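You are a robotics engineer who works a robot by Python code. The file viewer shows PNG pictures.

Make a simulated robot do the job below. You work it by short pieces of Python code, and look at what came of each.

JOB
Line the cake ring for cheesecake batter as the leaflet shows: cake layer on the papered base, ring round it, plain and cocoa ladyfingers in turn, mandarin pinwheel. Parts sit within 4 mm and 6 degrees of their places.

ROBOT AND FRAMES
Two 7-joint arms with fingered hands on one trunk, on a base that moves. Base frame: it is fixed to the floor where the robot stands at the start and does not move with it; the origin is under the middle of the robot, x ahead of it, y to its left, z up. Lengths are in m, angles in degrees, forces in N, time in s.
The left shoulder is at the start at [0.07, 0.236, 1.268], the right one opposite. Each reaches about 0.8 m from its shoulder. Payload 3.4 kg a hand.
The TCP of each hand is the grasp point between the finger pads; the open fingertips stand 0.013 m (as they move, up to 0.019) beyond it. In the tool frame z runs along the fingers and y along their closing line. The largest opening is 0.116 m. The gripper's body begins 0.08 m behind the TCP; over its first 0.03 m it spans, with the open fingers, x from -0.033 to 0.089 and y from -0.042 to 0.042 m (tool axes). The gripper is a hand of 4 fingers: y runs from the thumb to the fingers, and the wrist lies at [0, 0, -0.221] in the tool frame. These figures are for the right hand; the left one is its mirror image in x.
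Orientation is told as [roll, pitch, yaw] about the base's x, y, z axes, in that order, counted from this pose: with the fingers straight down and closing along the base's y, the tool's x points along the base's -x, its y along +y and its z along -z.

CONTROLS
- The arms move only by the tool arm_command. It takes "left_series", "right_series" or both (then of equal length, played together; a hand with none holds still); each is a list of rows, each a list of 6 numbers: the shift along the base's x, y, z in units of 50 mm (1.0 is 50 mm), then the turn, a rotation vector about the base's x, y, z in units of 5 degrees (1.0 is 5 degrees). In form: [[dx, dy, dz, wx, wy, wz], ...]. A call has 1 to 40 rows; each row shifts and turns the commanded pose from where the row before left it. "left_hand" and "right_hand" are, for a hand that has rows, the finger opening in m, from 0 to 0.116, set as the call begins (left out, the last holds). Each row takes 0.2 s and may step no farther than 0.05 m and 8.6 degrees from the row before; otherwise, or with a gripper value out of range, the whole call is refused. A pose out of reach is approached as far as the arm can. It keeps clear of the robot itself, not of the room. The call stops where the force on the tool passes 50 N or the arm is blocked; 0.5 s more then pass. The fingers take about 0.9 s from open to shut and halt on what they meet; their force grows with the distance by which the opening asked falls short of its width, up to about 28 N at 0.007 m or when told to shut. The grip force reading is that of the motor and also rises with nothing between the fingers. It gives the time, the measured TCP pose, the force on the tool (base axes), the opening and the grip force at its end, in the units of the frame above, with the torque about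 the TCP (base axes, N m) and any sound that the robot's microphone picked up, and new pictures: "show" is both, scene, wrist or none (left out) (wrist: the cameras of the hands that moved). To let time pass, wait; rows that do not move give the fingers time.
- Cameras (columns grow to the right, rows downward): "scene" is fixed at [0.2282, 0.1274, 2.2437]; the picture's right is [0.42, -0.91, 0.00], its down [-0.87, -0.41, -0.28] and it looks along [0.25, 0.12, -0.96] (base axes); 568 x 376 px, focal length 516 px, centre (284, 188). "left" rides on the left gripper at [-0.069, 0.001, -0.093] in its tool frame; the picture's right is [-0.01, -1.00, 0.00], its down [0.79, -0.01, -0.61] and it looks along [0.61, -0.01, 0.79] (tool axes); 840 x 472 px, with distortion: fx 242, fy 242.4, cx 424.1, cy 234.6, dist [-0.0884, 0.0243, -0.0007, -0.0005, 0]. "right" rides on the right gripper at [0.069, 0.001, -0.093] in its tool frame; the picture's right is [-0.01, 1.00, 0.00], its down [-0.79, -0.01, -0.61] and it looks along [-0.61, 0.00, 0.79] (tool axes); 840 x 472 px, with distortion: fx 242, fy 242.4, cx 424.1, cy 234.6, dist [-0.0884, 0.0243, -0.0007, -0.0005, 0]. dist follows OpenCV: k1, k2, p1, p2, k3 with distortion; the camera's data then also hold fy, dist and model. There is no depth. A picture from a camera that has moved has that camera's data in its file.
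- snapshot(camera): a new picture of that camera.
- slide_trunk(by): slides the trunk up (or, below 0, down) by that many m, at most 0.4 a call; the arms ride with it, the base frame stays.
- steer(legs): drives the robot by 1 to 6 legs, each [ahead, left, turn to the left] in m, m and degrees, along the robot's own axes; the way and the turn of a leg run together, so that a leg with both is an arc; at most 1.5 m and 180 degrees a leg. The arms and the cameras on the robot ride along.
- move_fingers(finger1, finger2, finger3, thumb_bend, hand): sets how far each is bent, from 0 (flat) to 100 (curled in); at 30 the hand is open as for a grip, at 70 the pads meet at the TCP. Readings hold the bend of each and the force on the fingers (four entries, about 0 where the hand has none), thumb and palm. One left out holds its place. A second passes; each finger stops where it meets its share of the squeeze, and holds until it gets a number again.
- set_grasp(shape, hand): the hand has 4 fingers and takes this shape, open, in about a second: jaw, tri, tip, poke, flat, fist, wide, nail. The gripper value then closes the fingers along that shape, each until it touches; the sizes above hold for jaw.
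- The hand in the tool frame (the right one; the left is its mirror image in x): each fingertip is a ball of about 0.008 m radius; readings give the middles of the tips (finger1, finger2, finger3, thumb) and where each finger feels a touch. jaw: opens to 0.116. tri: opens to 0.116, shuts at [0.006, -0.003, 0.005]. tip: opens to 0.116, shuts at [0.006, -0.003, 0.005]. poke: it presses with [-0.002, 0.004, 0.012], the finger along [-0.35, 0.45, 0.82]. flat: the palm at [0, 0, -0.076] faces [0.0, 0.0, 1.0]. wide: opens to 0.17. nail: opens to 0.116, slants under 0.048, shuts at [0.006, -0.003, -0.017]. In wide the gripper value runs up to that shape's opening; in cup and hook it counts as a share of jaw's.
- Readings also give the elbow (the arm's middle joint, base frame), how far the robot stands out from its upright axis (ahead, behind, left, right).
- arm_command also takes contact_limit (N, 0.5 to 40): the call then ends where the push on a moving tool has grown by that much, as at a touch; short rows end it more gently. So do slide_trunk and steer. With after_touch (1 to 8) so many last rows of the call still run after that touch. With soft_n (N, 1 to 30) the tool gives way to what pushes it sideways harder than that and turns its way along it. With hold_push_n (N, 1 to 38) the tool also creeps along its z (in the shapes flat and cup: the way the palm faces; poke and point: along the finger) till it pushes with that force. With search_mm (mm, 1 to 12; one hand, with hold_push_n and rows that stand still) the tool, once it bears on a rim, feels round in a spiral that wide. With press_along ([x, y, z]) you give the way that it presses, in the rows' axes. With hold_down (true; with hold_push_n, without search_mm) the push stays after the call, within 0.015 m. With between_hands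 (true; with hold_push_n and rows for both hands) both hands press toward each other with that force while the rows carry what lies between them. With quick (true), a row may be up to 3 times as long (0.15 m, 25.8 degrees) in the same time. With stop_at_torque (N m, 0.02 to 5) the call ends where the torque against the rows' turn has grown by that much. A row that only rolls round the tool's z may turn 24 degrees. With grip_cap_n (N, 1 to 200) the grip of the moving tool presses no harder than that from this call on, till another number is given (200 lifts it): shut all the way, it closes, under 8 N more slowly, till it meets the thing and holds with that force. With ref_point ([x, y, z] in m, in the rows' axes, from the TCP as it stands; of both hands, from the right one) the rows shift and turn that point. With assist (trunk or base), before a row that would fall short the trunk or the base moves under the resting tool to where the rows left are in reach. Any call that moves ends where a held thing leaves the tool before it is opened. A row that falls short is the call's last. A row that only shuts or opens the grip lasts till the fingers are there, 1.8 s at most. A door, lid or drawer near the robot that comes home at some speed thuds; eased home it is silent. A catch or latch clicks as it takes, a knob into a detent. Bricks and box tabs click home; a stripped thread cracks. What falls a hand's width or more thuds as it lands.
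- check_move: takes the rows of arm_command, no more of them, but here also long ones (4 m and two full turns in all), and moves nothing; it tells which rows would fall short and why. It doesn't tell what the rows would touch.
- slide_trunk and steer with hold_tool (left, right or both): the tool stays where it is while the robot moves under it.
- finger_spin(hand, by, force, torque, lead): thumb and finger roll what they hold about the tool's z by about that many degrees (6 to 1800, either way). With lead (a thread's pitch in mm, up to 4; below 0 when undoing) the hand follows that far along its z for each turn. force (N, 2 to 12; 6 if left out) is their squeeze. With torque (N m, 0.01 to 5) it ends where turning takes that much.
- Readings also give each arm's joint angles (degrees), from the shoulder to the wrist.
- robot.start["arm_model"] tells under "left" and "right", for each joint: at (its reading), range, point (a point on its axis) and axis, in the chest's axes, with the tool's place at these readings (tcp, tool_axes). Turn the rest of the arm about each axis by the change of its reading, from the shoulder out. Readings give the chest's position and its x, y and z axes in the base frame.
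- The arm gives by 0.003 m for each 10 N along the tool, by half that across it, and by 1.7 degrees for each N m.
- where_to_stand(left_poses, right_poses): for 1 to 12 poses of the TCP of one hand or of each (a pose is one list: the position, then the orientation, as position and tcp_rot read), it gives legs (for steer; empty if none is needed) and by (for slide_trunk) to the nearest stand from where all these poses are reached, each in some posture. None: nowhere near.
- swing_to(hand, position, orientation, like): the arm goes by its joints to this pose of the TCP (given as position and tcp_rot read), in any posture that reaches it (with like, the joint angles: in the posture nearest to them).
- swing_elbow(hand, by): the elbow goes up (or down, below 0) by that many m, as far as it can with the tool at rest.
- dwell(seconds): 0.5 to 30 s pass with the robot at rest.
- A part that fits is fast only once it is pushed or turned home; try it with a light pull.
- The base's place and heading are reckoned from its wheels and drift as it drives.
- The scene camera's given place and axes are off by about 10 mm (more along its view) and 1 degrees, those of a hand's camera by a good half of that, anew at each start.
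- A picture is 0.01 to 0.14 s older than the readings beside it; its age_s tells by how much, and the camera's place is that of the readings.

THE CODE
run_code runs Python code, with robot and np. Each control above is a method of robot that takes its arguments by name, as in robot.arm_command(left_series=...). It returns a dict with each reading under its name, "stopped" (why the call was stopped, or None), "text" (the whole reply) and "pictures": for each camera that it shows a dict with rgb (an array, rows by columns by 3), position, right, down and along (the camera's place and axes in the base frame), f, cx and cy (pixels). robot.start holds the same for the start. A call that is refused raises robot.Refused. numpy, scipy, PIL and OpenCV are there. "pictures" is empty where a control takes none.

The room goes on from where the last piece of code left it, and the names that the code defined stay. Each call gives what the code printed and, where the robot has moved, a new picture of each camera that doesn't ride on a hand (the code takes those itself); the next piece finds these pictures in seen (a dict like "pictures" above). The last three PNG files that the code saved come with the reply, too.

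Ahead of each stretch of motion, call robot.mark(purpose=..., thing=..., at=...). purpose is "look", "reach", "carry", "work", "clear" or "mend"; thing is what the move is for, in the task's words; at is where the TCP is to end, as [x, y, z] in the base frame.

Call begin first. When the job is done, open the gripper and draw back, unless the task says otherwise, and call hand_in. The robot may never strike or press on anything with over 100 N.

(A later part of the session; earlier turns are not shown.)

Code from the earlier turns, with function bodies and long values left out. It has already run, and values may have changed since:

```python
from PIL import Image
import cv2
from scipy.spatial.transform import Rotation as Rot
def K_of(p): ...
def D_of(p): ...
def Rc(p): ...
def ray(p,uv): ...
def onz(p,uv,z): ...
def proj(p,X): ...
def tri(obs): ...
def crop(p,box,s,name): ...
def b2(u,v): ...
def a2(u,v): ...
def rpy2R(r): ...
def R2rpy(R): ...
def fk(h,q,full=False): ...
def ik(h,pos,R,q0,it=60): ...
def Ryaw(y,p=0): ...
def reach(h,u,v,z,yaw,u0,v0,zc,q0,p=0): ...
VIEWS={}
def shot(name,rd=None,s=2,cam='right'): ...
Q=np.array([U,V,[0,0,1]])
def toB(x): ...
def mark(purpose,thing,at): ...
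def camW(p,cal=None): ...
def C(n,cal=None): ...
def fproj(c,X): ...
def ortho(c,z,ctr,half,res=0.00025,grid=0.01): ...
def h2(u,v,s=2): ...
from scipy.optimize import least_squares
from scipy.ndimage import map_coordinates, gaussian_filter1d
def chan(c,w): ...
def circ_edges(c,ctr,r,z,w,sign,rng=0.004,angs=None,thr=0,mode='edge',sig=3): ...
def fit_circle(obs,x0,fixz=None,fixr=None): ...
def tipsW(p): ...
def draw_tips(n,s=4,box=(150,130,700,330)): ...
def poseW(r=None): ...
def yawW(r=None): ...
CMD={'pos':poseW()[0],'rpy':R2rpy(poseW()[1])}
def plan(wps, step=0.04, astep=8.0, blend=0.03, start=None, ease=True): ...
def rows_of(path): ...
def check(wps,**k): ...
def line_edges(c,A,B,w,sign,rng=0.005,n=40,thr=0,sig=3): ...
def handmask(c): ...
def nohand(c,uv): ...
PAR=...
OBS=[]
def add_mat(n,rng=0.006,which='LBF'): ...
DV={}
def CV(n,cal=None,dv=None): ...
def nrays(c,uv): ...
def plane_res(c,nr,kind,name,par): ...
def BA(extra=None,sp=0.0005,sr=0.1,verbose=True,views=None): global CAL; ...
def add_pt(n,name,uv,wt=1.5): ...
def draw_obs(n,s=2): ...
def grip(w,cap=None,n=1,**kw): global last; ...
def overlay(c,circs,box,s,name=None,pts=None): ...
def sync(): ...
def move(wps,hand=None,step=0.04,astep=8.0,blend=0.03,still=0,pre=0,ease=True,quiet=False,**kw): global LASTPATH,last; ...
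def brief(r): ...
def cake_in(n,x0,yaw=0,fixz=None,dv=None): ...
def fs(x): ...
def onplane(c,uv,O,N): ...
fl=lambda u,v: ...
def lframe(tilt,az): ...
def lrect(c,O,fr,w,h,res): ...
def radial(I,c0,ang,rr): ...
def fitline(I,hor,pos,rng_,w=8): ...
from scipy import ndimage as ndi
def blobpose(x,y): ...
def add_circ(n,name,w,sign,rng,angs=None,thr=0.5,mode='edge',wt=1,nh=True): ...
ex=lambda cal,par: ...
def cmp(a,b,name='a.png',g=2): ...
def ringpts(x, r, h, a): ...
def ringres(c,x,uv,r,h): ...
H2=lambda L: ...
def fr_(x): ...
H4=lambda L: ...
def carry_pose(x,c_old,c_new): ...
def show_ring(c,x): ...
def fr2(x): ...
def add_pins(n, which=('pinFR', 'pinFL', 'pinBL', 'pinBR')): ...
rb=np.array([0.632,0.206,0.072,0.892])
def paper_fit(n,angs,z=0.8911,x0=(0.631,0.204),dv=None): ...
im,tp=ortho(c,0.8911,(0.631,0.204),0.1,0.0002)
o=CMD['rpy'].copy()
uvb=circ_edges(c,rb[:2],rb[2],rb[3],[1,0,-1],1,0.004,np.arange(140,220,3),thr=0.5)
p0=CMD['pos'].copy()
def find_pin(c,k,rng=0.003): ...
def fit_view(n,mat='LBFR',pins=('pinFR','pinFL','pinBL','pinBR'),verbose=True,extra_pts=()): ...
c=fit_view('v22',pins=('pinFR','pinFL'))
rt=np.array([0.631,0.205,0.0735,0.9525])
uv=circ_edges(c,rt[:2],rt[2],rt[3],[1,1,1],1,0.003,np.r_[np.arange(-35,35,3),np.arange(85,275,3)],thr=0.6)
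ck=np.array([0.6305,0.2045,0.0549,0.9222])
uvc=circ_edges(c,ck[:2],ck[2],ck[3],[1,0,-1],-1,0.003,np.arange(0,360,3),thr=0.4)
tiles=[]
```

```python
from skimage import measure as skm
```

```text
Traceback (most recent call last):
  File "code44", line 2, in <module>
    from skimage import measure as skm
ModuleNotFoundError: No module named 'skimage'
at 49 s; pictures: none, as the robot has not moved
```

```python
ZM=0.8875
_t=np.sin(np.linspace(-np.pi/2,np.pi/2,27))[:,None];_a=np.radians(np.arange(0,360,15))[None,:]
def mand_model(sh):
    a,W_,H_,k,pw,ph,skew,ee,zc=sh
    f=np.clip(1-_t**2,0,1);x=a*_t+0*_a;w=W_*f**pw;h=H_*f**ph
    cy=np.sign(np.cos(_a))*np.abs(np.cos(_a))**ee;sz=np.sign(np.sin(_a))*np.abs(np.sin(_a))**ee
    y=-k*(_t**2-0.22)+w*cy; zc_=H_*(1-zc)+zc*h; z=zc_+h*sz; z=z*(1+skew*cy)
    return np.c_[x.ravel(),y.ravel(),z.ravel()]
def mand_pts(sh,pose,z0):
    M=mand_model(sh);c_,s_=np.cos(pose[2]),np.sin(pose[2])
    return np.c_[pose[0]+c_*M[:,0]-s_*M[:,1],pose[1]+s_*M[:,0]+c_*M[:,1],z0+M[:,2]]
DIRS=np.c_[np.cos(np.radians(np.arange(0,360,15))),np.sin(np.radians(np.arange(0,360,15)))]
def orange(rgb):
    I=rgb.astype(float);return (I[...,0]-I[...,1])/(I[...,0]+I[...,1]+10),(I[...,0]-I[...,2])
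def mand_sil(c,X,pad=10,S=4,thr=0.5):
    uv=fproj(c,X);lo=np.floor(uv.min(0)-pad).astype(int);hi=np.ceil(uv.max(0)+pad).astype(int)
    if ((X-c['position'])@c['along']).min()<0.03 or lo[0]<0 or lo[1]<0 or hi[0]>840 or hi[1]>362: return None
    pa=cv2.resize(c['rgb'][lo[1]:hi[1],lo[0]:hi[0]],None,fx=S,fy=S,interpolation=cv2.INTER_CUBIC).astype(float)
    q=(pa[...,0]-pa[...,2])/(pa[...,0]+pa[...,2]+10);m=ndi.binary_fill_holes(q>0.40)
    lab,nl=ndi.label(m);ctr=((uv.mean(0)-lo+.5)*S).astype(int);i=lab[ctr[1],ctr[0]]
    if i==0: return None
    m=lab==i
    if m[0].any() or m[-1].any() or m[:,0].any() or m[:,-1].any(): return None
    ring_=ndi.binary_dilation(m,iterations=3*S)&~ndi.binary_dilation(m,iterations=2*S)
    if ((pa[...,1]-pa[...,0]>10)&ring_).sum()>0.03*ring_.sum() or ((pa.max(2)<30)&ring_).sum()>0.1*ring_.sum(): return None
    cn=max(cv2.findContours(m.astype(np.uint8),cv2.RETR_EXTERNAL,cv2.CHAIN_APPROX_NONE)[0],key=len)[:,0,:]
    return (cn+.5)/S-.5+lo
SH=np.array([0.022,0.009,0.006,0.005,0.5,0.5,0.1,0.9,0.3])
MP={}
for k,obs in {'m1':[('v2',(903,414)),('v3',(1115,435))],'m2':[('v2',(847,454)),('v1',(846,411))],'m3':[('v2',(624,474)),('v12',(1543,502))],'m4':[('v2',(553,487)),('v12',(1393,525))],'m5':[('v1',(482,389)),('v12',(1308,428))]}.items():
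    X=np.mean([onz(CV(n),h2(*uv),ZM+0.006) for n,uv in obs],0);MP[k]=np.r_[X[:2],np.radians({'m1':175,'m2':-5,'m3':-125,'m4':-85,'m5':55}[k])];print(k,X)
for n in ['v12','v14','v15','v16']: fit_view(n,pins=())
SIL=[]
for n in ['v1','v1w','v2','v3','v4','v6','v7','v9','v11','v12','v14','v15','v16','v22']:
    for k in MP:
        s_=mand_sil(CV(n),mand_pts(SH,MP[k],ZM))
        if s_ is not None: SIL.append((n,k,(s_@DIRS.T).max(0),s_))
print([(s[0],s[1]) for s in SIL])
ks=list(MP);cs={n:CV(n) for n in {s[0] for s in SIL}}
def fm(x,split=False):
    sh=x[:9];res=[(fproj(cs[n],mand_pts(sh,x[10+3*ks.index(k):13+3*ks.index(k)],ZM))@DIRS.T).max(0)+x[9]-o for n,k,o,_ in SIL]
    if split: return res
    return np.r_[np.concatenate(res),(sh-SH)/np.array([.003,.003,.003,.003,.2,.2,.2,.2,.3])*0.5,x[9]*3]
s=least_squares(fm,np.r_[SH,0,np.concatenate([MP[k] for k in ks])],loss='soft_l1',f_scale=0.5,x_scale=np.r_[[.001]*4,[.1]*6,[.001,.001,.03]*5])
SHF=s.x[:9];print(SHF,s.x[9])
for i,k in enumerate(ks): MP[k]=s.x[10+3*i:13+3*i];print(k,MP[k][:2],np.degrees(MP[k][2]))
print([(a[0],a[1],round(float(np.abs(r).mean()),2)) for a,r in zip(SIL,fm(s.x,True))])
M=mand_model(SHF);print(M.min(0),M.max(0))
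im=np.zeros((400,1500,3),np.uint8)
for q in M:
    cv2.circle(im,(int(250+q[0]*1e4),int(200-q[1]*1e4)),1,(255,150,0),-1);cv2.circle(im,(int(750+q[0]*1e4),int(300-q[2]*1e4)),1,(255,150,0),-1);cv2.circle(im,(int(1250+q[1]*1e4),int(300-q[2]*1e4)),1,(255,150,0),-1)
Image.fromarray(im).save('a.png')
```

```text
m1 [0.7405 0.4251 0.8935]
m2 [0.7734 0.3874 0.8935]
m3 [0.7899 0.22   0.8935]
m4 [0.8026 0.1629 0.8935]
m5 [0.7496 0.0916 0.8935]
v12 view shift deg [ 0.   -0.   -0.01] mm [ 0.1 -0.2  0.3] [] [('matB', 15), ('matR', 10)]
v14 view shift deg [-0.02  0.   -0.  ] mm [ 0.2 -0.6  0.7] [] [('matB', 18), ('matR', 9)]
v15 view shift deg [-0.03  0.01  0.01] mm [-0.  -0.6  0.4] [] [('matB', 18), ('matR', 10)]
v16 view shift deg [ 0.01 -0.   -0.01] mm [ 0.   0.2 -0.1] [] [('matB', 18), ('matR', 7)]
[('v1', 'm1'), ('v1', 'm2'), ('v1', 'm3'), ('v1', 'm5'), ('v1w', 'm1'), ('v1w', 'm2'), ('v1w', 'm3'), ('v1w', 'm4'), ('v1w', 'm5'), ('v2', 'm1'), ('v2', 'm2'), ('v2', 'm3'), ('v2', 'm4'), ('v3', 'm1'), ('v3', 'm2'), ('v3', 'm3'), ('v6', 'm1'), ('v6', 'm4'), ('v7', 'm1'), ('v9', 'm3'), ('v9', 'm4'), ('v9', 'm5'), ('v11', 'm3'), ('v11', 'm5'), ('v12', 'm3'), ('v12', 'm4'), ('v12', 'm5'), ('v14', 'm3'), ('v14', 'm4'), ('v14', 'm5'), ('v15', 'm3'), ('v15', 'm4'), ('v15', 'm5'), ('v16', 'm3'), ('v16', 'm4'), ('v16', 'm5'), ('v22', 'm3'), ('v22', 'm4')]
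code45:6: RuntimeWarning: divide by zero encountered in power
  f=np.clip(1-_t**2,0,1);x=a*_t+0*_a;w=W_*f**pw;h=H_*f**ph
code45:8: RuntimeWarning: invalid value encountered in multiply
  y=-k*(_t**2-0.22)+w*cy; zc_=H_*(1-zc)+zc*h; z=zc_+h*sz; z=z*(1+skew*cy)
code45:8: RuntimeWarning: invalid value encountered in add
  y=-k*(_t**2-0.22)+w*cy; zc_=H_*(1-zc)+zc*h; z=zc_+h*sz; z=z*(1+skew*cy)
code9:11: RuntimeWarning: invalid value encountered in divide
  X=np.asarray(X,float); Xc=(X-c['position'])@Rc(c); x=Xc[...,0]/Xc[...,2]; y=Xc[...,1]/Xc[...,2]
[ 0.0208  0.008   0.0062  0.0051  0.3523  0.3103  0.0476  0.7948 -0.0235] -0.0033966819989471315
m1 [0.7401 0.4228] 175.08788020160478
m2 [0.7732 0.387 ] -4.620883778717409
m3 [0.7908 0.2197] -126.81596515549658
m4 [0.8022 0.1619] -82.53443207391739
m5 [0.7481 0.0927] 64.71614111315799
[('v1', 'm1', 0.21), ('v1', 'm2', 0.17), ('v1', 'm3', 0.13), ('v1', 'm5', 0.26), ('v1w', 'm1', 0.38), ('v1w', 'm2', 0.19), ('v1w', 'm3', 0.21), ('v1w', 'm4', 0.21), ('v1w', 'm5', 0.23), ('v2', 'm1', 0.22), ('v2', 'm2', 0.15), ('v2', 'm3', 0.13), ('v2', 'm4', 0.12), ('v3', 'm1', 0.35), ('v3', 'm2', 1.46), ('v3', 'm3', 0.16), ('v6', 'm1', 0.52), ('v6', 'm4', 0.31), ('v7', 'm1', 0.35), ('v9', 'm3', 0.18), ('v9', 'm4', 0.17), ('v9', 'm5', 0.26), ('v11', 'm3', 0.24), ('v11', 'm5', 0.27), ('v12', 'm3', 0.65), ('v12', 'm4', 0.43), ('v12', 'm5', 0.72), ('v14', 'm3', 1.4), ('v14', 'm4', 1.05), ('v14', 'm5', 0.8), ('v15', 'm3', 0.52), ('v15', 'm4', 0.18), ('v15', 'm5', 0.25), ('v16', 'm3', 0.3), ('v16', 'm4', 0.14), ('v16', 'm5', 0.22), ('v22', 'm3', 0.23), ('v22', 'm4', 0.43)]
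[-0.0208 -0.0077  0.    ] [0.0208 0.0091 0.0124]
at 49 s; pictures: a.png
```

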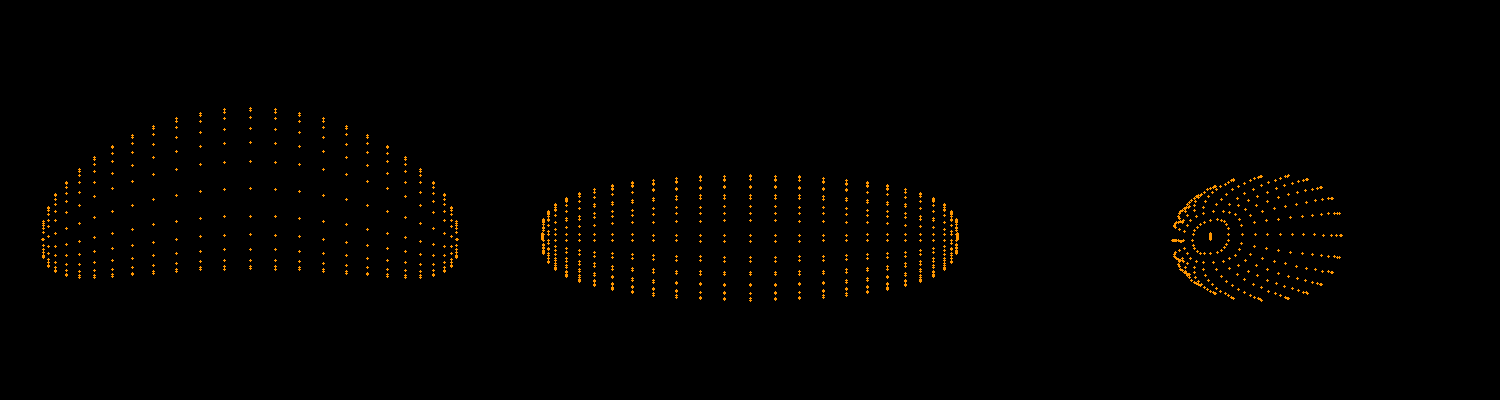

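```python
m=MP['m4']
mark('reach','mandarin segment',[m[0],m[1],0.902])
last=robot.set_grasp(shape='tip',hand='right');brief(last);print(last['right_fingertips'],last['right_bend'])
p=shot('v23',s=0)
wp=[([0.72,0.18,1.0],-40),([m[0]-0.003,m[1],0.95],np.degrees(m[2]))]
check(wp)
move(wp,hand=0.030,blend=0.05)
print(last['right_fingertips'],last['right_bend'])
p=shot('v24')
```

```text
t 50.0 stop None | pos [0.6314 0.2065 1.001 ] rpy [-0.3 -0.  -0.2] F [-0.6 -0.5 -0.4] T [ 0.02 -0.01 -0.02] gap 0.1141 gf 0.0 [0.0, 0.1, 0.1, 0.1, 0.0, 0.1] q [ 81.  60. -79. 124.  88. -96. -27.]
[[0.0189, 0.0656, 0.005], [-0.0198, 0.0648, 0.0055], [-0.019, -0.065, 0.0046], [0.0186, -0.0652, 0.0061]] [31.0, 31.0, 31.0, 31.0]
every row is in reach
right fingertips at the last pose, as now bent (base frame): [[0.769, 0.433, 0.944], [0.785, 0.398, 0.944], [0.666, 0.344, 0.945], [0.651, 0.378, 0.945]]
rows 12 err mm [0.6 1.2 0.3]
t 53.0 stop None | pos [0.7997 0.1631 0.9503] rpy [ -0.6  -0.1 -82.6] F [-0.3  0.1  0.6] T [-0.02 -0.    0.03] gap 0.0296 gf 0.0 [0.0, 0.0, 0.0, 0.1, 0.1, 0.1] q [ 80.  40. -80.  74.  82. -91.  26.]
[[0.0193, 0.0233, 0.005], [-0.0191, 0.0224, 0.0053], [-0.0186, -0.023, 0.0044], [0.0179, -0.023, 0.0052]] [60.0, 60.0, 60.0, 60.0]
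at 53 s; pictures: scene, v24.png
```

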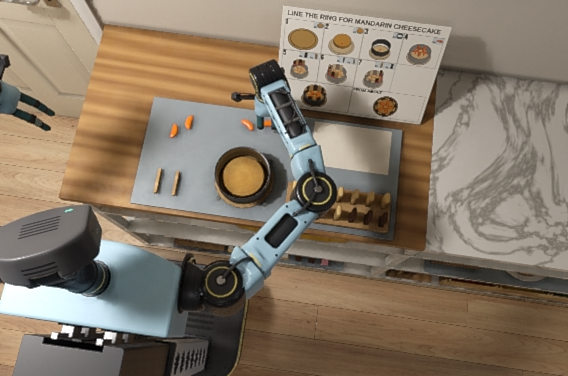

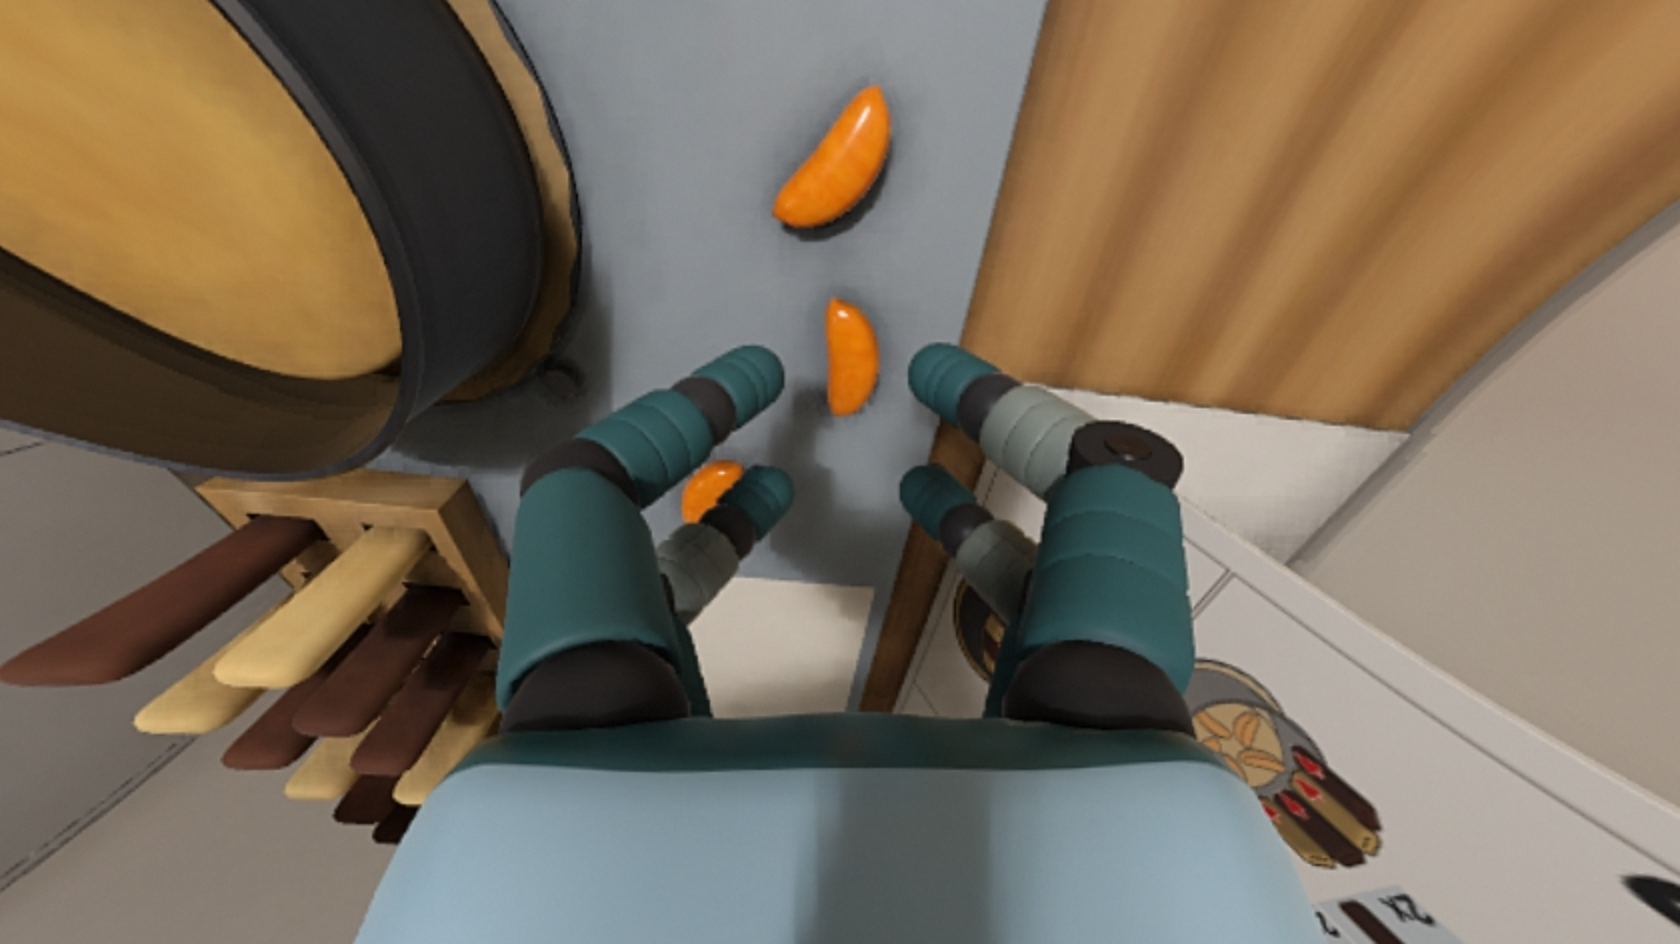

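```python
# camera in tool frame (mean of the readings, with the fitted mounting error)
_cs=[];_Rs=[]
for n,p in VIEWS.items():
    c=C(n);Rt=Q@p['R'];_cs.append(Rt.T@(c['position']-Q@p['tcp']));_Rs.append(Rt.T@Rc(c))
CT=np.mean(_cs,0);RCT=Rot.from_matrix(_Rs).mean().as_matrix();print(CT,np.std(_cs,0),RCT.T)
def camT(n):
    p=VIEWS[n];c={k:p[k] for k in ('f','fy','cx','cy','dist','rgb')};c.update(position=CT,right=RCT[:,0],down=RCT[:,1],along=RCT[:,2]);return c
def fingerplane(n,x=0.019,res=0.00025):
    c=camT(n);ys=np.arange(-0.11,0.11,res);zs=np.arange(-0.075,0.025,res)
    X=np.stack(np.broadcast_arrays(np.array(x),ys[None,:],zs[:,None]),-1);m=fproj(c,X).astype(np.float32)
    im=cv2.remap((255*(c['rgb']/255.)**0.65).astype(np.uint8),m[...,0],m[...,1],cv2.INTER_CUBIC)
    for y in np.arange(-0.1,0.101,0.01):
        for z in np.arange(-0.07,0.021,0.01): cv2.circle(im,(int(round((y+.11)/res)),int(round((z+.075)/res))),3 if abs(y)<1e-6 or abs(z)<1e-6 else 1,(255,255,0),-1)
    for t in VIEWS[n]['tips']:
        if t[0]*x>0: cv2.circle(im,(int((t[1]+.11)/res),int((t[2]+.075)/res)),int(0.008/res),(255,0,0),1)
    return im
Image.fromarray(np.vstack([np.hstack([fingerplane(a),fingerplane(b)]) for a,b in [('v2','v3'),('v1','v5'),('v22','v24')]])).save('a.png')
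```

```text
[ 0.0719  0.0015 -0.1006] [0.0007 0.0007 0.0008] [[-0.0085  0.9999 -0.0057]
 [-0.7946 -0.0102 -0.607 ]
 [-0.6071 -0.0006  0.7946]]
at 53 s; pictures: a.png
```

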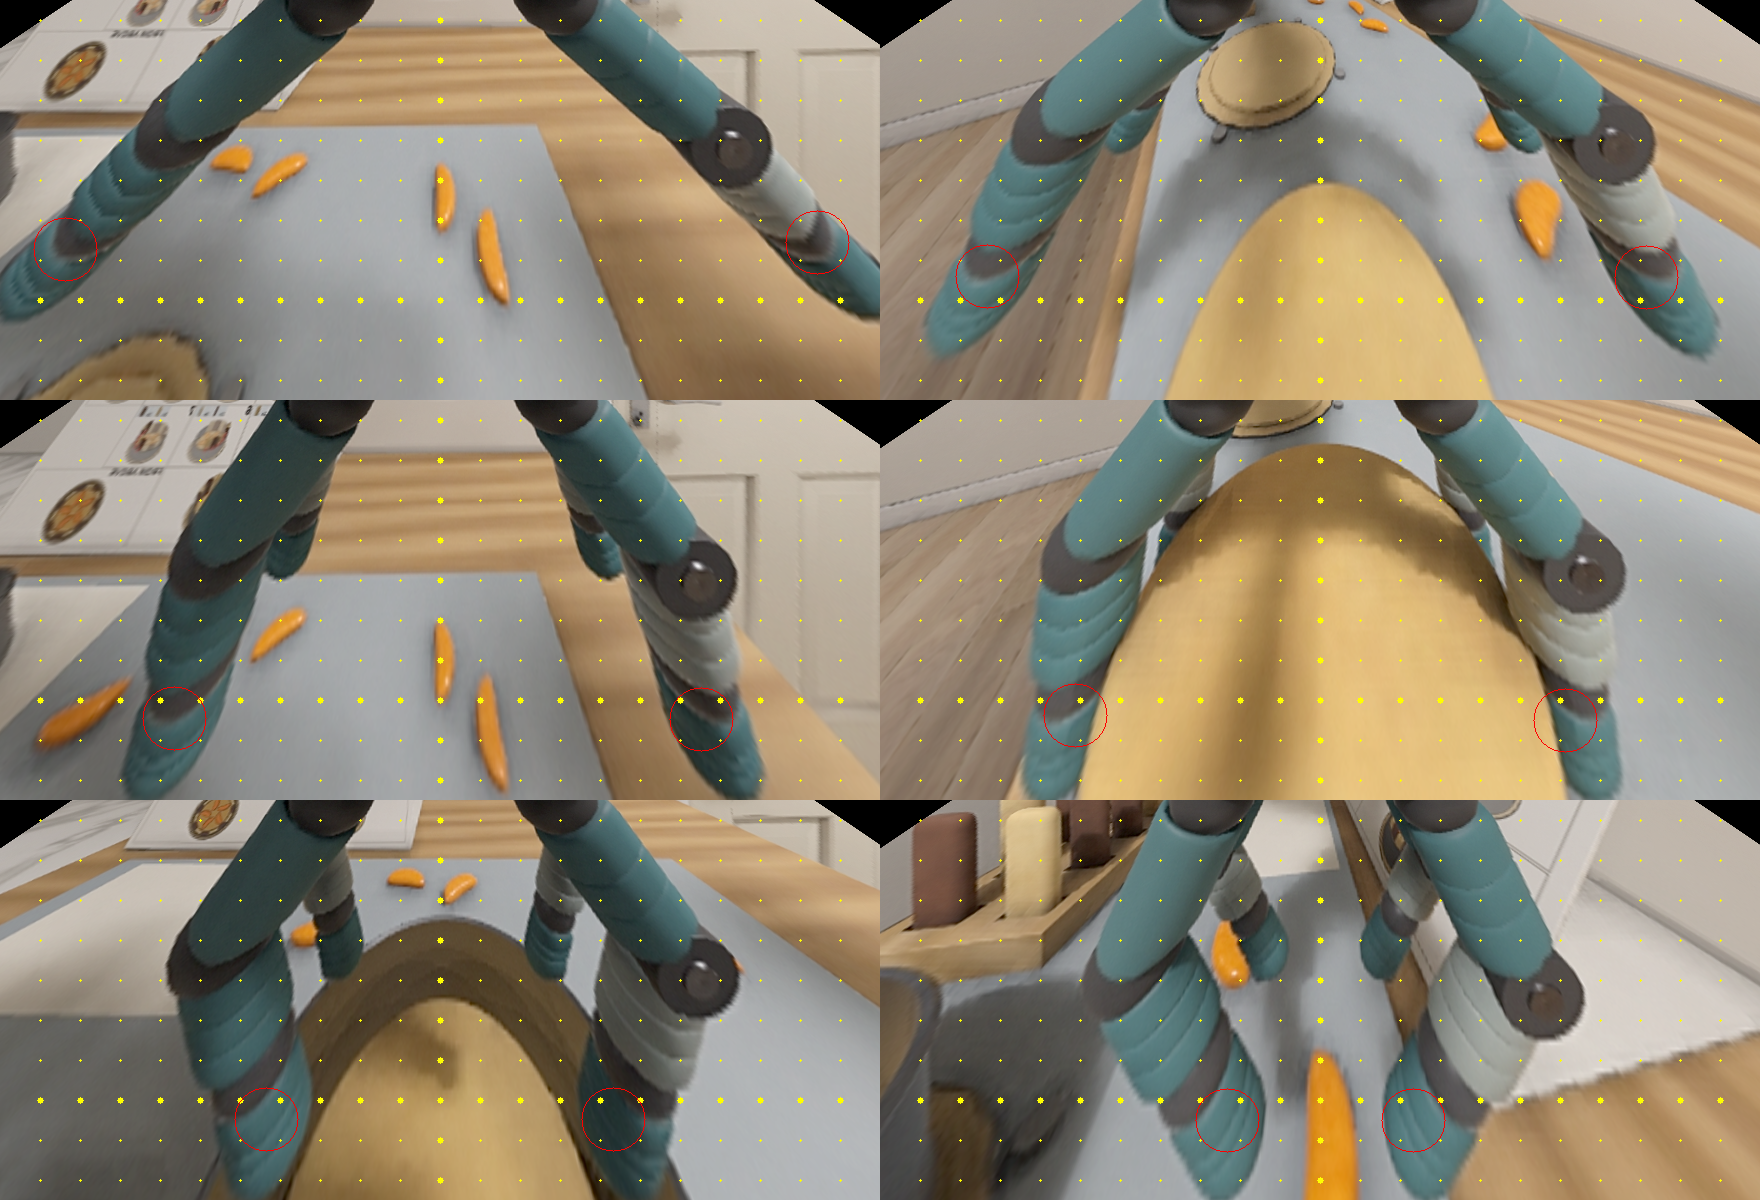

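```python
def finger_geo(y,z=0.005):
    B=np.array([0.0215,-0.078]);T=np.array([y,z]);l1,l2=0.0475,0.0485;d=np.linalg.norm(T-B);d=min(d,l1+l2-1e-4)
    a=(l1*l1-l2*l2+d*d)/(2*d);h=np.sqrt(l1*l1-a*a);e=(T-B)/np.linalg.norm(T-B);K=B+a*e+h*np.array([e[1],-e[0]]);return B,K,T
def hand_spheres(ys):  # ys: finger1(+x,+y), finger2(-x,+y), finger3(-x,-y), thumb(+x,-y)
    out=[]
    for i,(sx,sy) in enumerate([(1,1),(-1,1),(-1,-1),(1,-1)]):
        B,K,T=finger_geo(ys[i])
        for t in np.linspace(0,1,17): q=T+t*(K-T);out.append([sx*0.019,sy*q[0],q[1],0.008 if t==0 else 0.007,i])
        for t in np.linspace(0,1,8): q=K+t*(B-K);out.append([sx*0.019,sy*q[0],q[1],0.009,i])
    return np.array(out)
def tcp_for(ball,rpy,xs): return np.array(ball)-rpy2R(rpy)@np.array([xs*0.019,0,0.005])
CEN=np.array([0.6299,0.2053]);ZC=0.9222;ZRIM=0.9555
def slot(k,cen=None):
    cen=CEN if cen is None else cen;ph=np.radians(-91.1+72*k);return np.r_[cen+0.0314*np.array([np.cos(ph),np.sin(ph)]),np.radians((-75.3+72*k+180)%360-180)]
def pinch_pt(pose,z): return np.r_[pose[:2]+0.0011*np.array([-np.sin(pose[2]),np.cos(pose[2])]),z]
from scipy.spatial import cKDTree
def clear_m(k,t,y,placed,yi=None):
    s_=slot(k);rpy=[0,t,np.degrees(s_[2])];T=tcp_for(pinch_pt(s_,ZC+0.0085),rpy,-1);yi=y if yi is None else yi;H=hand_spheres([yi,y,y,yi]);X=T+H[:,:3]@rpy2R(rpy).T
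    r=np.linalg.norm(X[:,:2]-CEN,axis=1);dr=np.maximum(np.abs(r-0.0717)-0.0017,0);dz=np.maximum(X[:,2]-ZRIM,0);ring=(np.hypot(dr,dz)-H[:,3]).min()
    o=[]
    for j in placed:
        d=cKDTree(mand_pts(SHF,slot(j),ZC)).query(X)[0]-H[:,3];o.append((j,round(d.min()*1000,1),int(H[np.argmin(d),4])))
    return round(ring*1000,1),o
for t in [0,10,15,20,25,30]: print(t,clear_m(0,t,0.019,[1,2,3,4]))
CH=Q@np.array(last['chest position']);CA=Q@np.array(last['chest axes']).T
def ikW(T,rpy,q0=None):
    CH=Q@np.array(last['chest position']);CA=Q@np.array(last['chest axes']).T
    q0=np.array(last['right_joint angles'] if q0 is None else q0,float).copy()
    return ik('right',CA.T@(np.array(T)-CH),CA.T@rpy2R(rpy),q0)
def q_for(T,rpy):
    q0=[80,45,-85,90,82,-88,np.clip(-40-rpy[2],-170,170)];q,e=ikW(T,rpy,q0);return np.round(q),round(e,4)
for k,y in [('m4',None),('m2',None),('m5',None),('m1',-185),('m3',None)]:
    for t in [15,22]:
        yy=np.degrees(MP[k][2]) if y is None else y;rpy=[0,t,yy];print(k,t,q_for(tcp_for(pinch_pt(MP[k],0.896),rpy,-1),rpy))
for k in range(5):
    rpy=[0,22,np.degrees(slot(k)[2])];print('slot',k,rpy,q_for(tcp_for(pinch_pt(slot(k),0.931),rpy,-1),rpy),q_for(tcp_for(pinch_pt(slot(k),0.985),rpy,-1),rpy))
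```

```text
0 (np.float64(9.6), [(1, np.float64(1.5), 1), (2, np.float64(-7.0), 0), (3, np.float64(2.1), 0), (4, np.float64(-7.3), 3)])
10 (np.float64(6.5), [(1, np.float64(1.5), 1), (2, np.float64(-2.9), 0), (3, np.float64(4.7), 0), (4, np.float64(-3.3), 3)])
15 (np.float64(4.8), [(1, np.float64(1.5), 1), (2, np.float64(0.1), 0), (3, np.float64(7.0), 0), (4, np.float64(-0.6), 3)])
20 (np.float64(2.8), [(1, np.float64(1.5), 1), (2, np.float64(3.2), 0), (3, np.float64(9.7), 0), (4, np.float64(2.1), 3)])
25 (np.float64(0.8), [(1, np.float64(1.5), 1), (2, np.float64(6.3), 0), (3, np.float64(12.6), 0), (4, np.float64(4.9), 3)])
30 (np.float64(-1.5), [(1, np.float64(1.5), 1), (2, np.float64(9.4), 0), (3, np.float64(15.6), 0), (4, np.float64(7.6), 3)])
m4 15 (array([ 75.,  41., -81.,  67.,  94., -80.,  17.]), np.float64(0.0))
m4 22 (array([ 72.,  42., -77.,  64., 100., -80.,  11.]), np.float64(0.0))
m2 15 (array([ 81.,   1., -92.,  43.,  96., -92., -42.]), np.float64(0.0))
m2 22 (array([  80.,  -15.,  -87.,   11.,   94., -100.,  -58.]), np.float64(0.0026))
m5 15 (array([  85.,   49.,  -99.,   84.,   81.,  -90., -119.]), np.float64(0.0))
m5 22 (array([  88.,   44., -104.,   80.,   81.,  -94., -117.]), np.float64(0.0))
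m1 15 (array([ 58.,   7., -65.,  81.,  40., -96., 156.]), np.float64(0.0))
m1 22 (array([  46.,    4.,  -56.,   87.,   21., -100.,  151.]), np.float64(0.0))
m3 15 (array([ 73.,  42., -81.,  83.,  81., -71.,  77.]), np.float64(0.0))
m3 22 (array([ 70.,  47., -79.,  88.,  82., -64.,  76.]), np.float64(0.0))
slot 0 [0, 22, np.float64(-75.3)] (array([ 69.,  73., -78., 117., 101., -75.,  26.]), np.float64(0.0)) (array([ 76.,  74., -76., 118., 106., -82.,  29.]), np.float64(0.0))
slot 1 [0, 22, np.float64(-3.3000000000000114)] (array([ 89.,  49., -99.,  97., 105., -94., -39.]), np.float64(0.0)) (array([  99.,   49., -102.,   98.,  112.,  -97.,  -38.]), np.float64(0.0))
slot 2 [0, 22, np.float64(68.69999999999999)] (array([  99.,   36., -111.,  107.,   93.,  -95.,  -90.]), np.float64(0.0)) (array([ 109.,   36., -113.,  108.,  101.,  -97.,  -91.]), np.float64(0.0))
slot 3 [0, 22, np.float64(140.7)] (array([  98.,   49., -111.,  134.,   65.,  -89., -143.]), np.float64(0.0)) (array([ 108.,   50., -109.,  136.,   76.,  -91., -146.]), np.float64(0.0))
slot 4 [0, 22, np.float64(-147.3)] (array([ 67.,  81., -81., 141.,  65., -65., 122.]), np.float64(0.0)) (array([ 76.,  82., -77., 143.,  77., -72., 120.]), np.float64(0.0019))
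at 53 s; pictures: none, as the robot has not moved
```

```python
def fit_mand(c,pose,z0,sil=None,freez=False):
    s_=mand_sil(c,mand_pts(SHF,pose,z0),pad=14) if sil is None else sil
    if s_ is None: return None
    o=(s_@DIRS.T).max(0)
    f=lambda x:(fproj(c,mand_pts(SHF,x[:3],z0+(x[3] if freez else 0)))@DIRS.T).max(0)-o
    s=least_squares(f,np.r_[pose,0] if freez else pose,loss='soft_l1',f_scale=0.5,x_scale=[.001,.001,.03]+([.001] if freez else []))
    return s.x,float(np.abs(s.fun).mean())
c=fit_view('v24',pins=())
for k in ['m4','m3']:
    x,e=fit_mand(c,MP[k],ZM);print(k,x[:2],np.degrees(x[2]),e,'was',MP[k][:2],np.degrees(MP[k][2]))
    MP[k]=(MP[k]+2*x)/3
TILT=20
m=MP['m4'];rpy=np.array([0,TILT,np.degrees(m[2])]);T=tcp_for(pinch_pt(m,ZM+0.008),rpy,-1)
ERR=np.array([0.0006,0.0008,0.0003]);T=T-ERR
wp=[(T+[0,0,0.022],rpy),(T+[0,0,0.003],rpy)]
s4=slot(4);r4=[0,TILT,np.degrees(s4[2])]
check(wp+[(T+[0,0,0.08],rpy),(tcp_for(pinch_pt(s4,0.98),r4,-1),r4),(tcp_for(pinch_pt(s4,0.931),r4,-1),r4)])
mark('reach','mandarin segment',T)
move(wp,hand=0.027,step=0.015,astep=6,blend=0.008)
move([(T+[0,0,-0.003],rpy)],step=0.001,ease=False,contact_limit=2.5)
p=shot('v25');print(tipsW(p))
```

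```text
v24 view shift deg [-0.    0.01  0.01] mm [-0.6 -0.  -0.2] [] [('matB', 10)]
m4 [0.8016 0.1617] -82.2574989586604 0.7085285239933703 was [0.8022 0.1619] -82.53443207391739
m3 [0.791  0.2198] -124.75765677747667 1.3191201971285673 was [0.7908 0.2197] -126.81596515549658
every row is in reach
right fingertips at the last pose, as now bent (base frame): [[0.558, 0.375, 0.943], [0.535, 0.347, 0.93], [0.5, 0.377, 0.931], [0.523, 0.404, 0.943]]
rows 6 err mm [ 2.  -0.3  1.7]
t 54.6 stop None | pos [0.8021 0.1768 0.9111] rpy [ -0.3  19.7 -82.4] F [0.2 0.4 5.2] T [-0.09 -0.09  0.02] gap 0.0271 gf 0.0 [0.0, 3.7, 0.8, 0.0, 0.0, 0.0] q [ 70.  42. -73.  65.  95. -82.  13.]
    right_touch: [-, [-0.0229, 0.0228, 0.0138], [-0.0228, -0.0226, 0.0139], -]
rows 6 err mm [ 2.  -2.3  8.4]
t 55.8 stop stopped in row 3 (right hand): the force on the tool changed by as much as was asked; the commanded pose now l | pos [0.8021 0.1748 0.9118] rpy [ -0.4  19.9 -82.5] F [ 0.6 -0.3  3.1] T [-0.01 -0.11  0.02] gap 0.0268 gf 0.0 [0.0, 2.7, 0.0, 0.0, 0.0, 0.0] q [ 70.  42. -73.  65.  95. -82.  13.]
    right_touch: [-, [-0.0234, 0.022, 0.0138], -, -]
[[0.8213 0.1974 0.9134]
 [0.8247 0.1616 0.9007]
 [0.7823 0.1559 0.9004]
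 [0.7788 0.1904 0.9136]]
at 56 s; pictures: scene, v25.png
```

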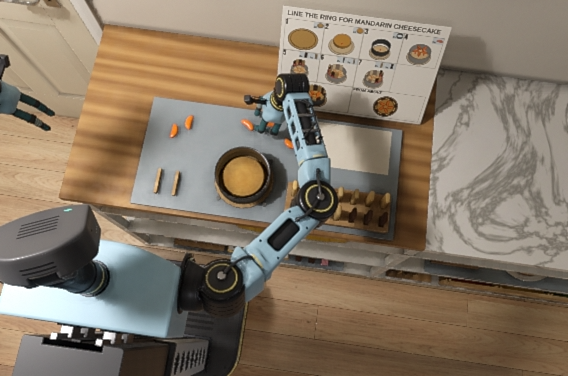

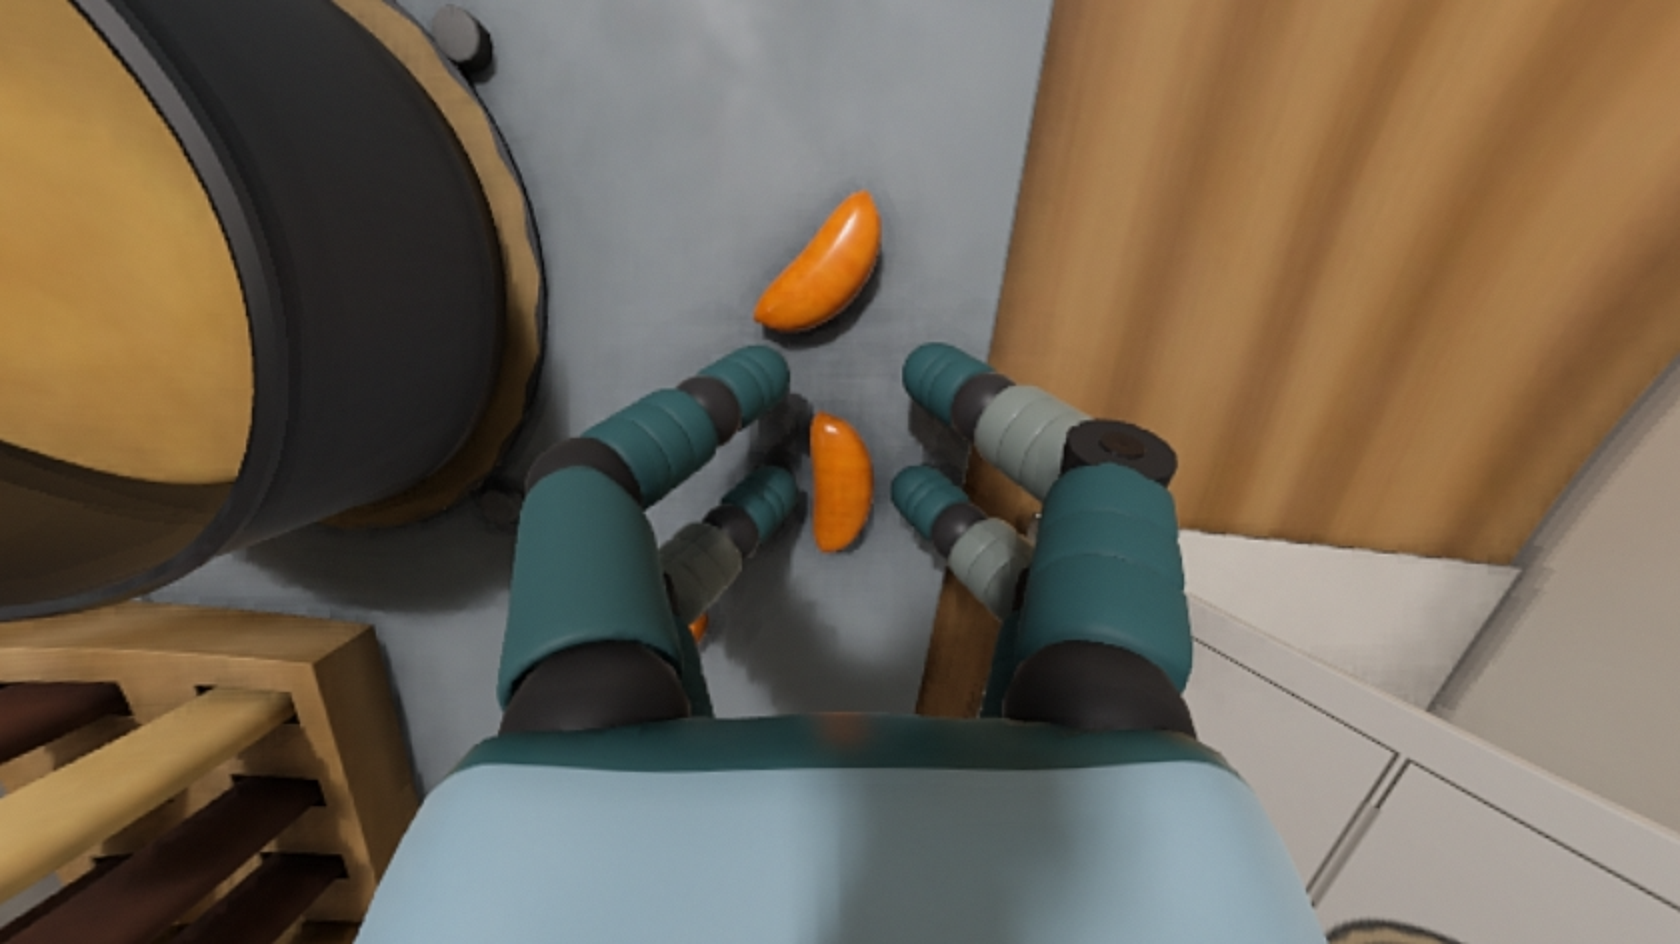

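```python
for n in ['v24','v25']:
    DV[n]=np.zeros(6);c=CV(n)
    for k in ['m4','m3']:
        x,e=fit_mand(c,MP[k],ZM,freez=True);print(n,k,x[:2],np.degrees(x[2]),x[3],e)
    uv=line_edges(c,[0.84,0.4,ZM],[0.84,0.05,ZM],[1,0,-1],-1,0.006,n=80,thr=0.6)
    if len(uv): print('back edge',np.median(onz(c,uv,ZM)[:,0]),len(uv))
    rt=np.array([0.6298,0.206,0.0735,0.9529]);uv=circ_edges(c,rt[:2],rt[2],rt[3],[1,1,1],1,0.004,np.arange(-130,-70,2),thr=0.6)
c=CV('v25');print('pin',onz(c,h2(455,35),0.8912),PAR['pinBL'])
print(tri([(CV('v24'),h2(872,588)),(CV('v11'),h2(1055,487)),(CV('v1'),h2(465,466))]))
print(tri([(CV('v25'),h2(1519,567)),(CV('v24'),h2(1412,433))]))
x,e=fit_mand(c,MP['m4'],ZM)
im=cv2.resize(c['rgb'],None,fx=6,fy=6,interpolation=cv2.INTER_CUBIC)
for k,xx_ in [('m4',x),('m3',MP['m3'])]:
    h=cv2.convexHull(((fproj(c,mand_pts(SHF,xx_,ZM))+.5)*6-.5).astype(np.int32));cv2.polylines(im,[h],True,(0,255,255),1)
Image.fromarray(im[500:1800,2000:3100]).save('a.png')
```

```text
v24 m4 [0.802  0.1637] -82.70187945685608 0.005183630053752182 0.2317009369327764
v24 m3 [0.7916 0.2202] -126.27229036371268 0.007062364746769324 0.4455438575752768
v25 m4 [0.8012 0.1647] -81.2608986507436 0.00541671800844417 0.34519634832617035
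Traceback (most recent call last):
  File "code50", line 5, in <module>
    x,e=fit_mand(c,MP[k],ZM,freez=True);print(n,k,x[:2],np.degrees(x[2]),x[3],e)
    ^^^
TypeError: cannot unpack non-iterable NoneType object
at 56 s; pictures: none, as the robot has not moved
```

```python
for n in ['v24','v25']:
    DV[n]=np.zeros(6);c=CV(n)
    uv=line_edges(c,[0.84,0.4,ZM],[0.84,0.05,ZM],[1,0,-1],-1,0.006,n=80,thr=0.6)
    if len(uv): print(n,'back edge',np.median(onz(c,uv,ZM)[:,0]),len(uv),PAR['mat'][2])
c=CV('v25');print('pin',onz(c,h2(455,35),0.8912),PAR['pinBL'],c['position'])
print('paper corner',onz(CV('v24'),h2(872,588),ZM),onz(CV('v11'),h2(1055,487),ZM),onz(CV('v1'),h2(465,466),ZM),CV('v24')['position'])
print(tri([(CV('v25'),h2(1519,567)),(CV('v24'),h2(1412,433))]))
ims=[]
for n in ['v24','v25']:
    ims.append(overlay(CV(n),[[0.6298,0.206,0.0735,0.9529],[0.6301,0.2052,0.0815,0.8911],[0.6296,0.2052,0.0549,0.9222],[*PAR['pinBL'][:2],0.006,0.8912],[*PAR['pinBR'][:2],0.006,0.8912]],(0,0,300,330),3))
Image.fromarray((255*(np.hstack(ims)/255.)**0.65).astype(np.uint8)).save('a.png')
x,e=fit_mand(c,MP['m4'],ZM)
im=cv2.resize(c['rgb'],None,fx=6,fy=6,interpolation=cv2.INTER_CUBIC)
for k,xx_ in [('m4',x),('m3',MP['m3'])]:
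    h=cv2.convexHull(((fproj(c,mand_pts(SHF,xx_,ZM))+.5)*6-.5).astype(np.int32));cv2.polylines(im,[h],True,(0,255,255),1)
Image.fromarray(im[500:1800,2000:3100]).save('b.png')
```

```text
v25 back edge 0.8440199980886613 2 0.8398845251140131
pin [0.6917 0.268  0.8912] [0.693  0.2667 0.8912] [0.7985 0.2112 1.0305]
paper corner [0.8295 0.0315 0.8875] [0.8317 0.0347 0.8875] [0.8321 0.0317 0.8875] [0.7936 0.2338 1.0523]
(array([1.0549, 0.1568, 0.8835]), [array([0.7, 0.6]), array([-0.2, -0.5])])
at 56 s; pictures: a.png, b.png
```

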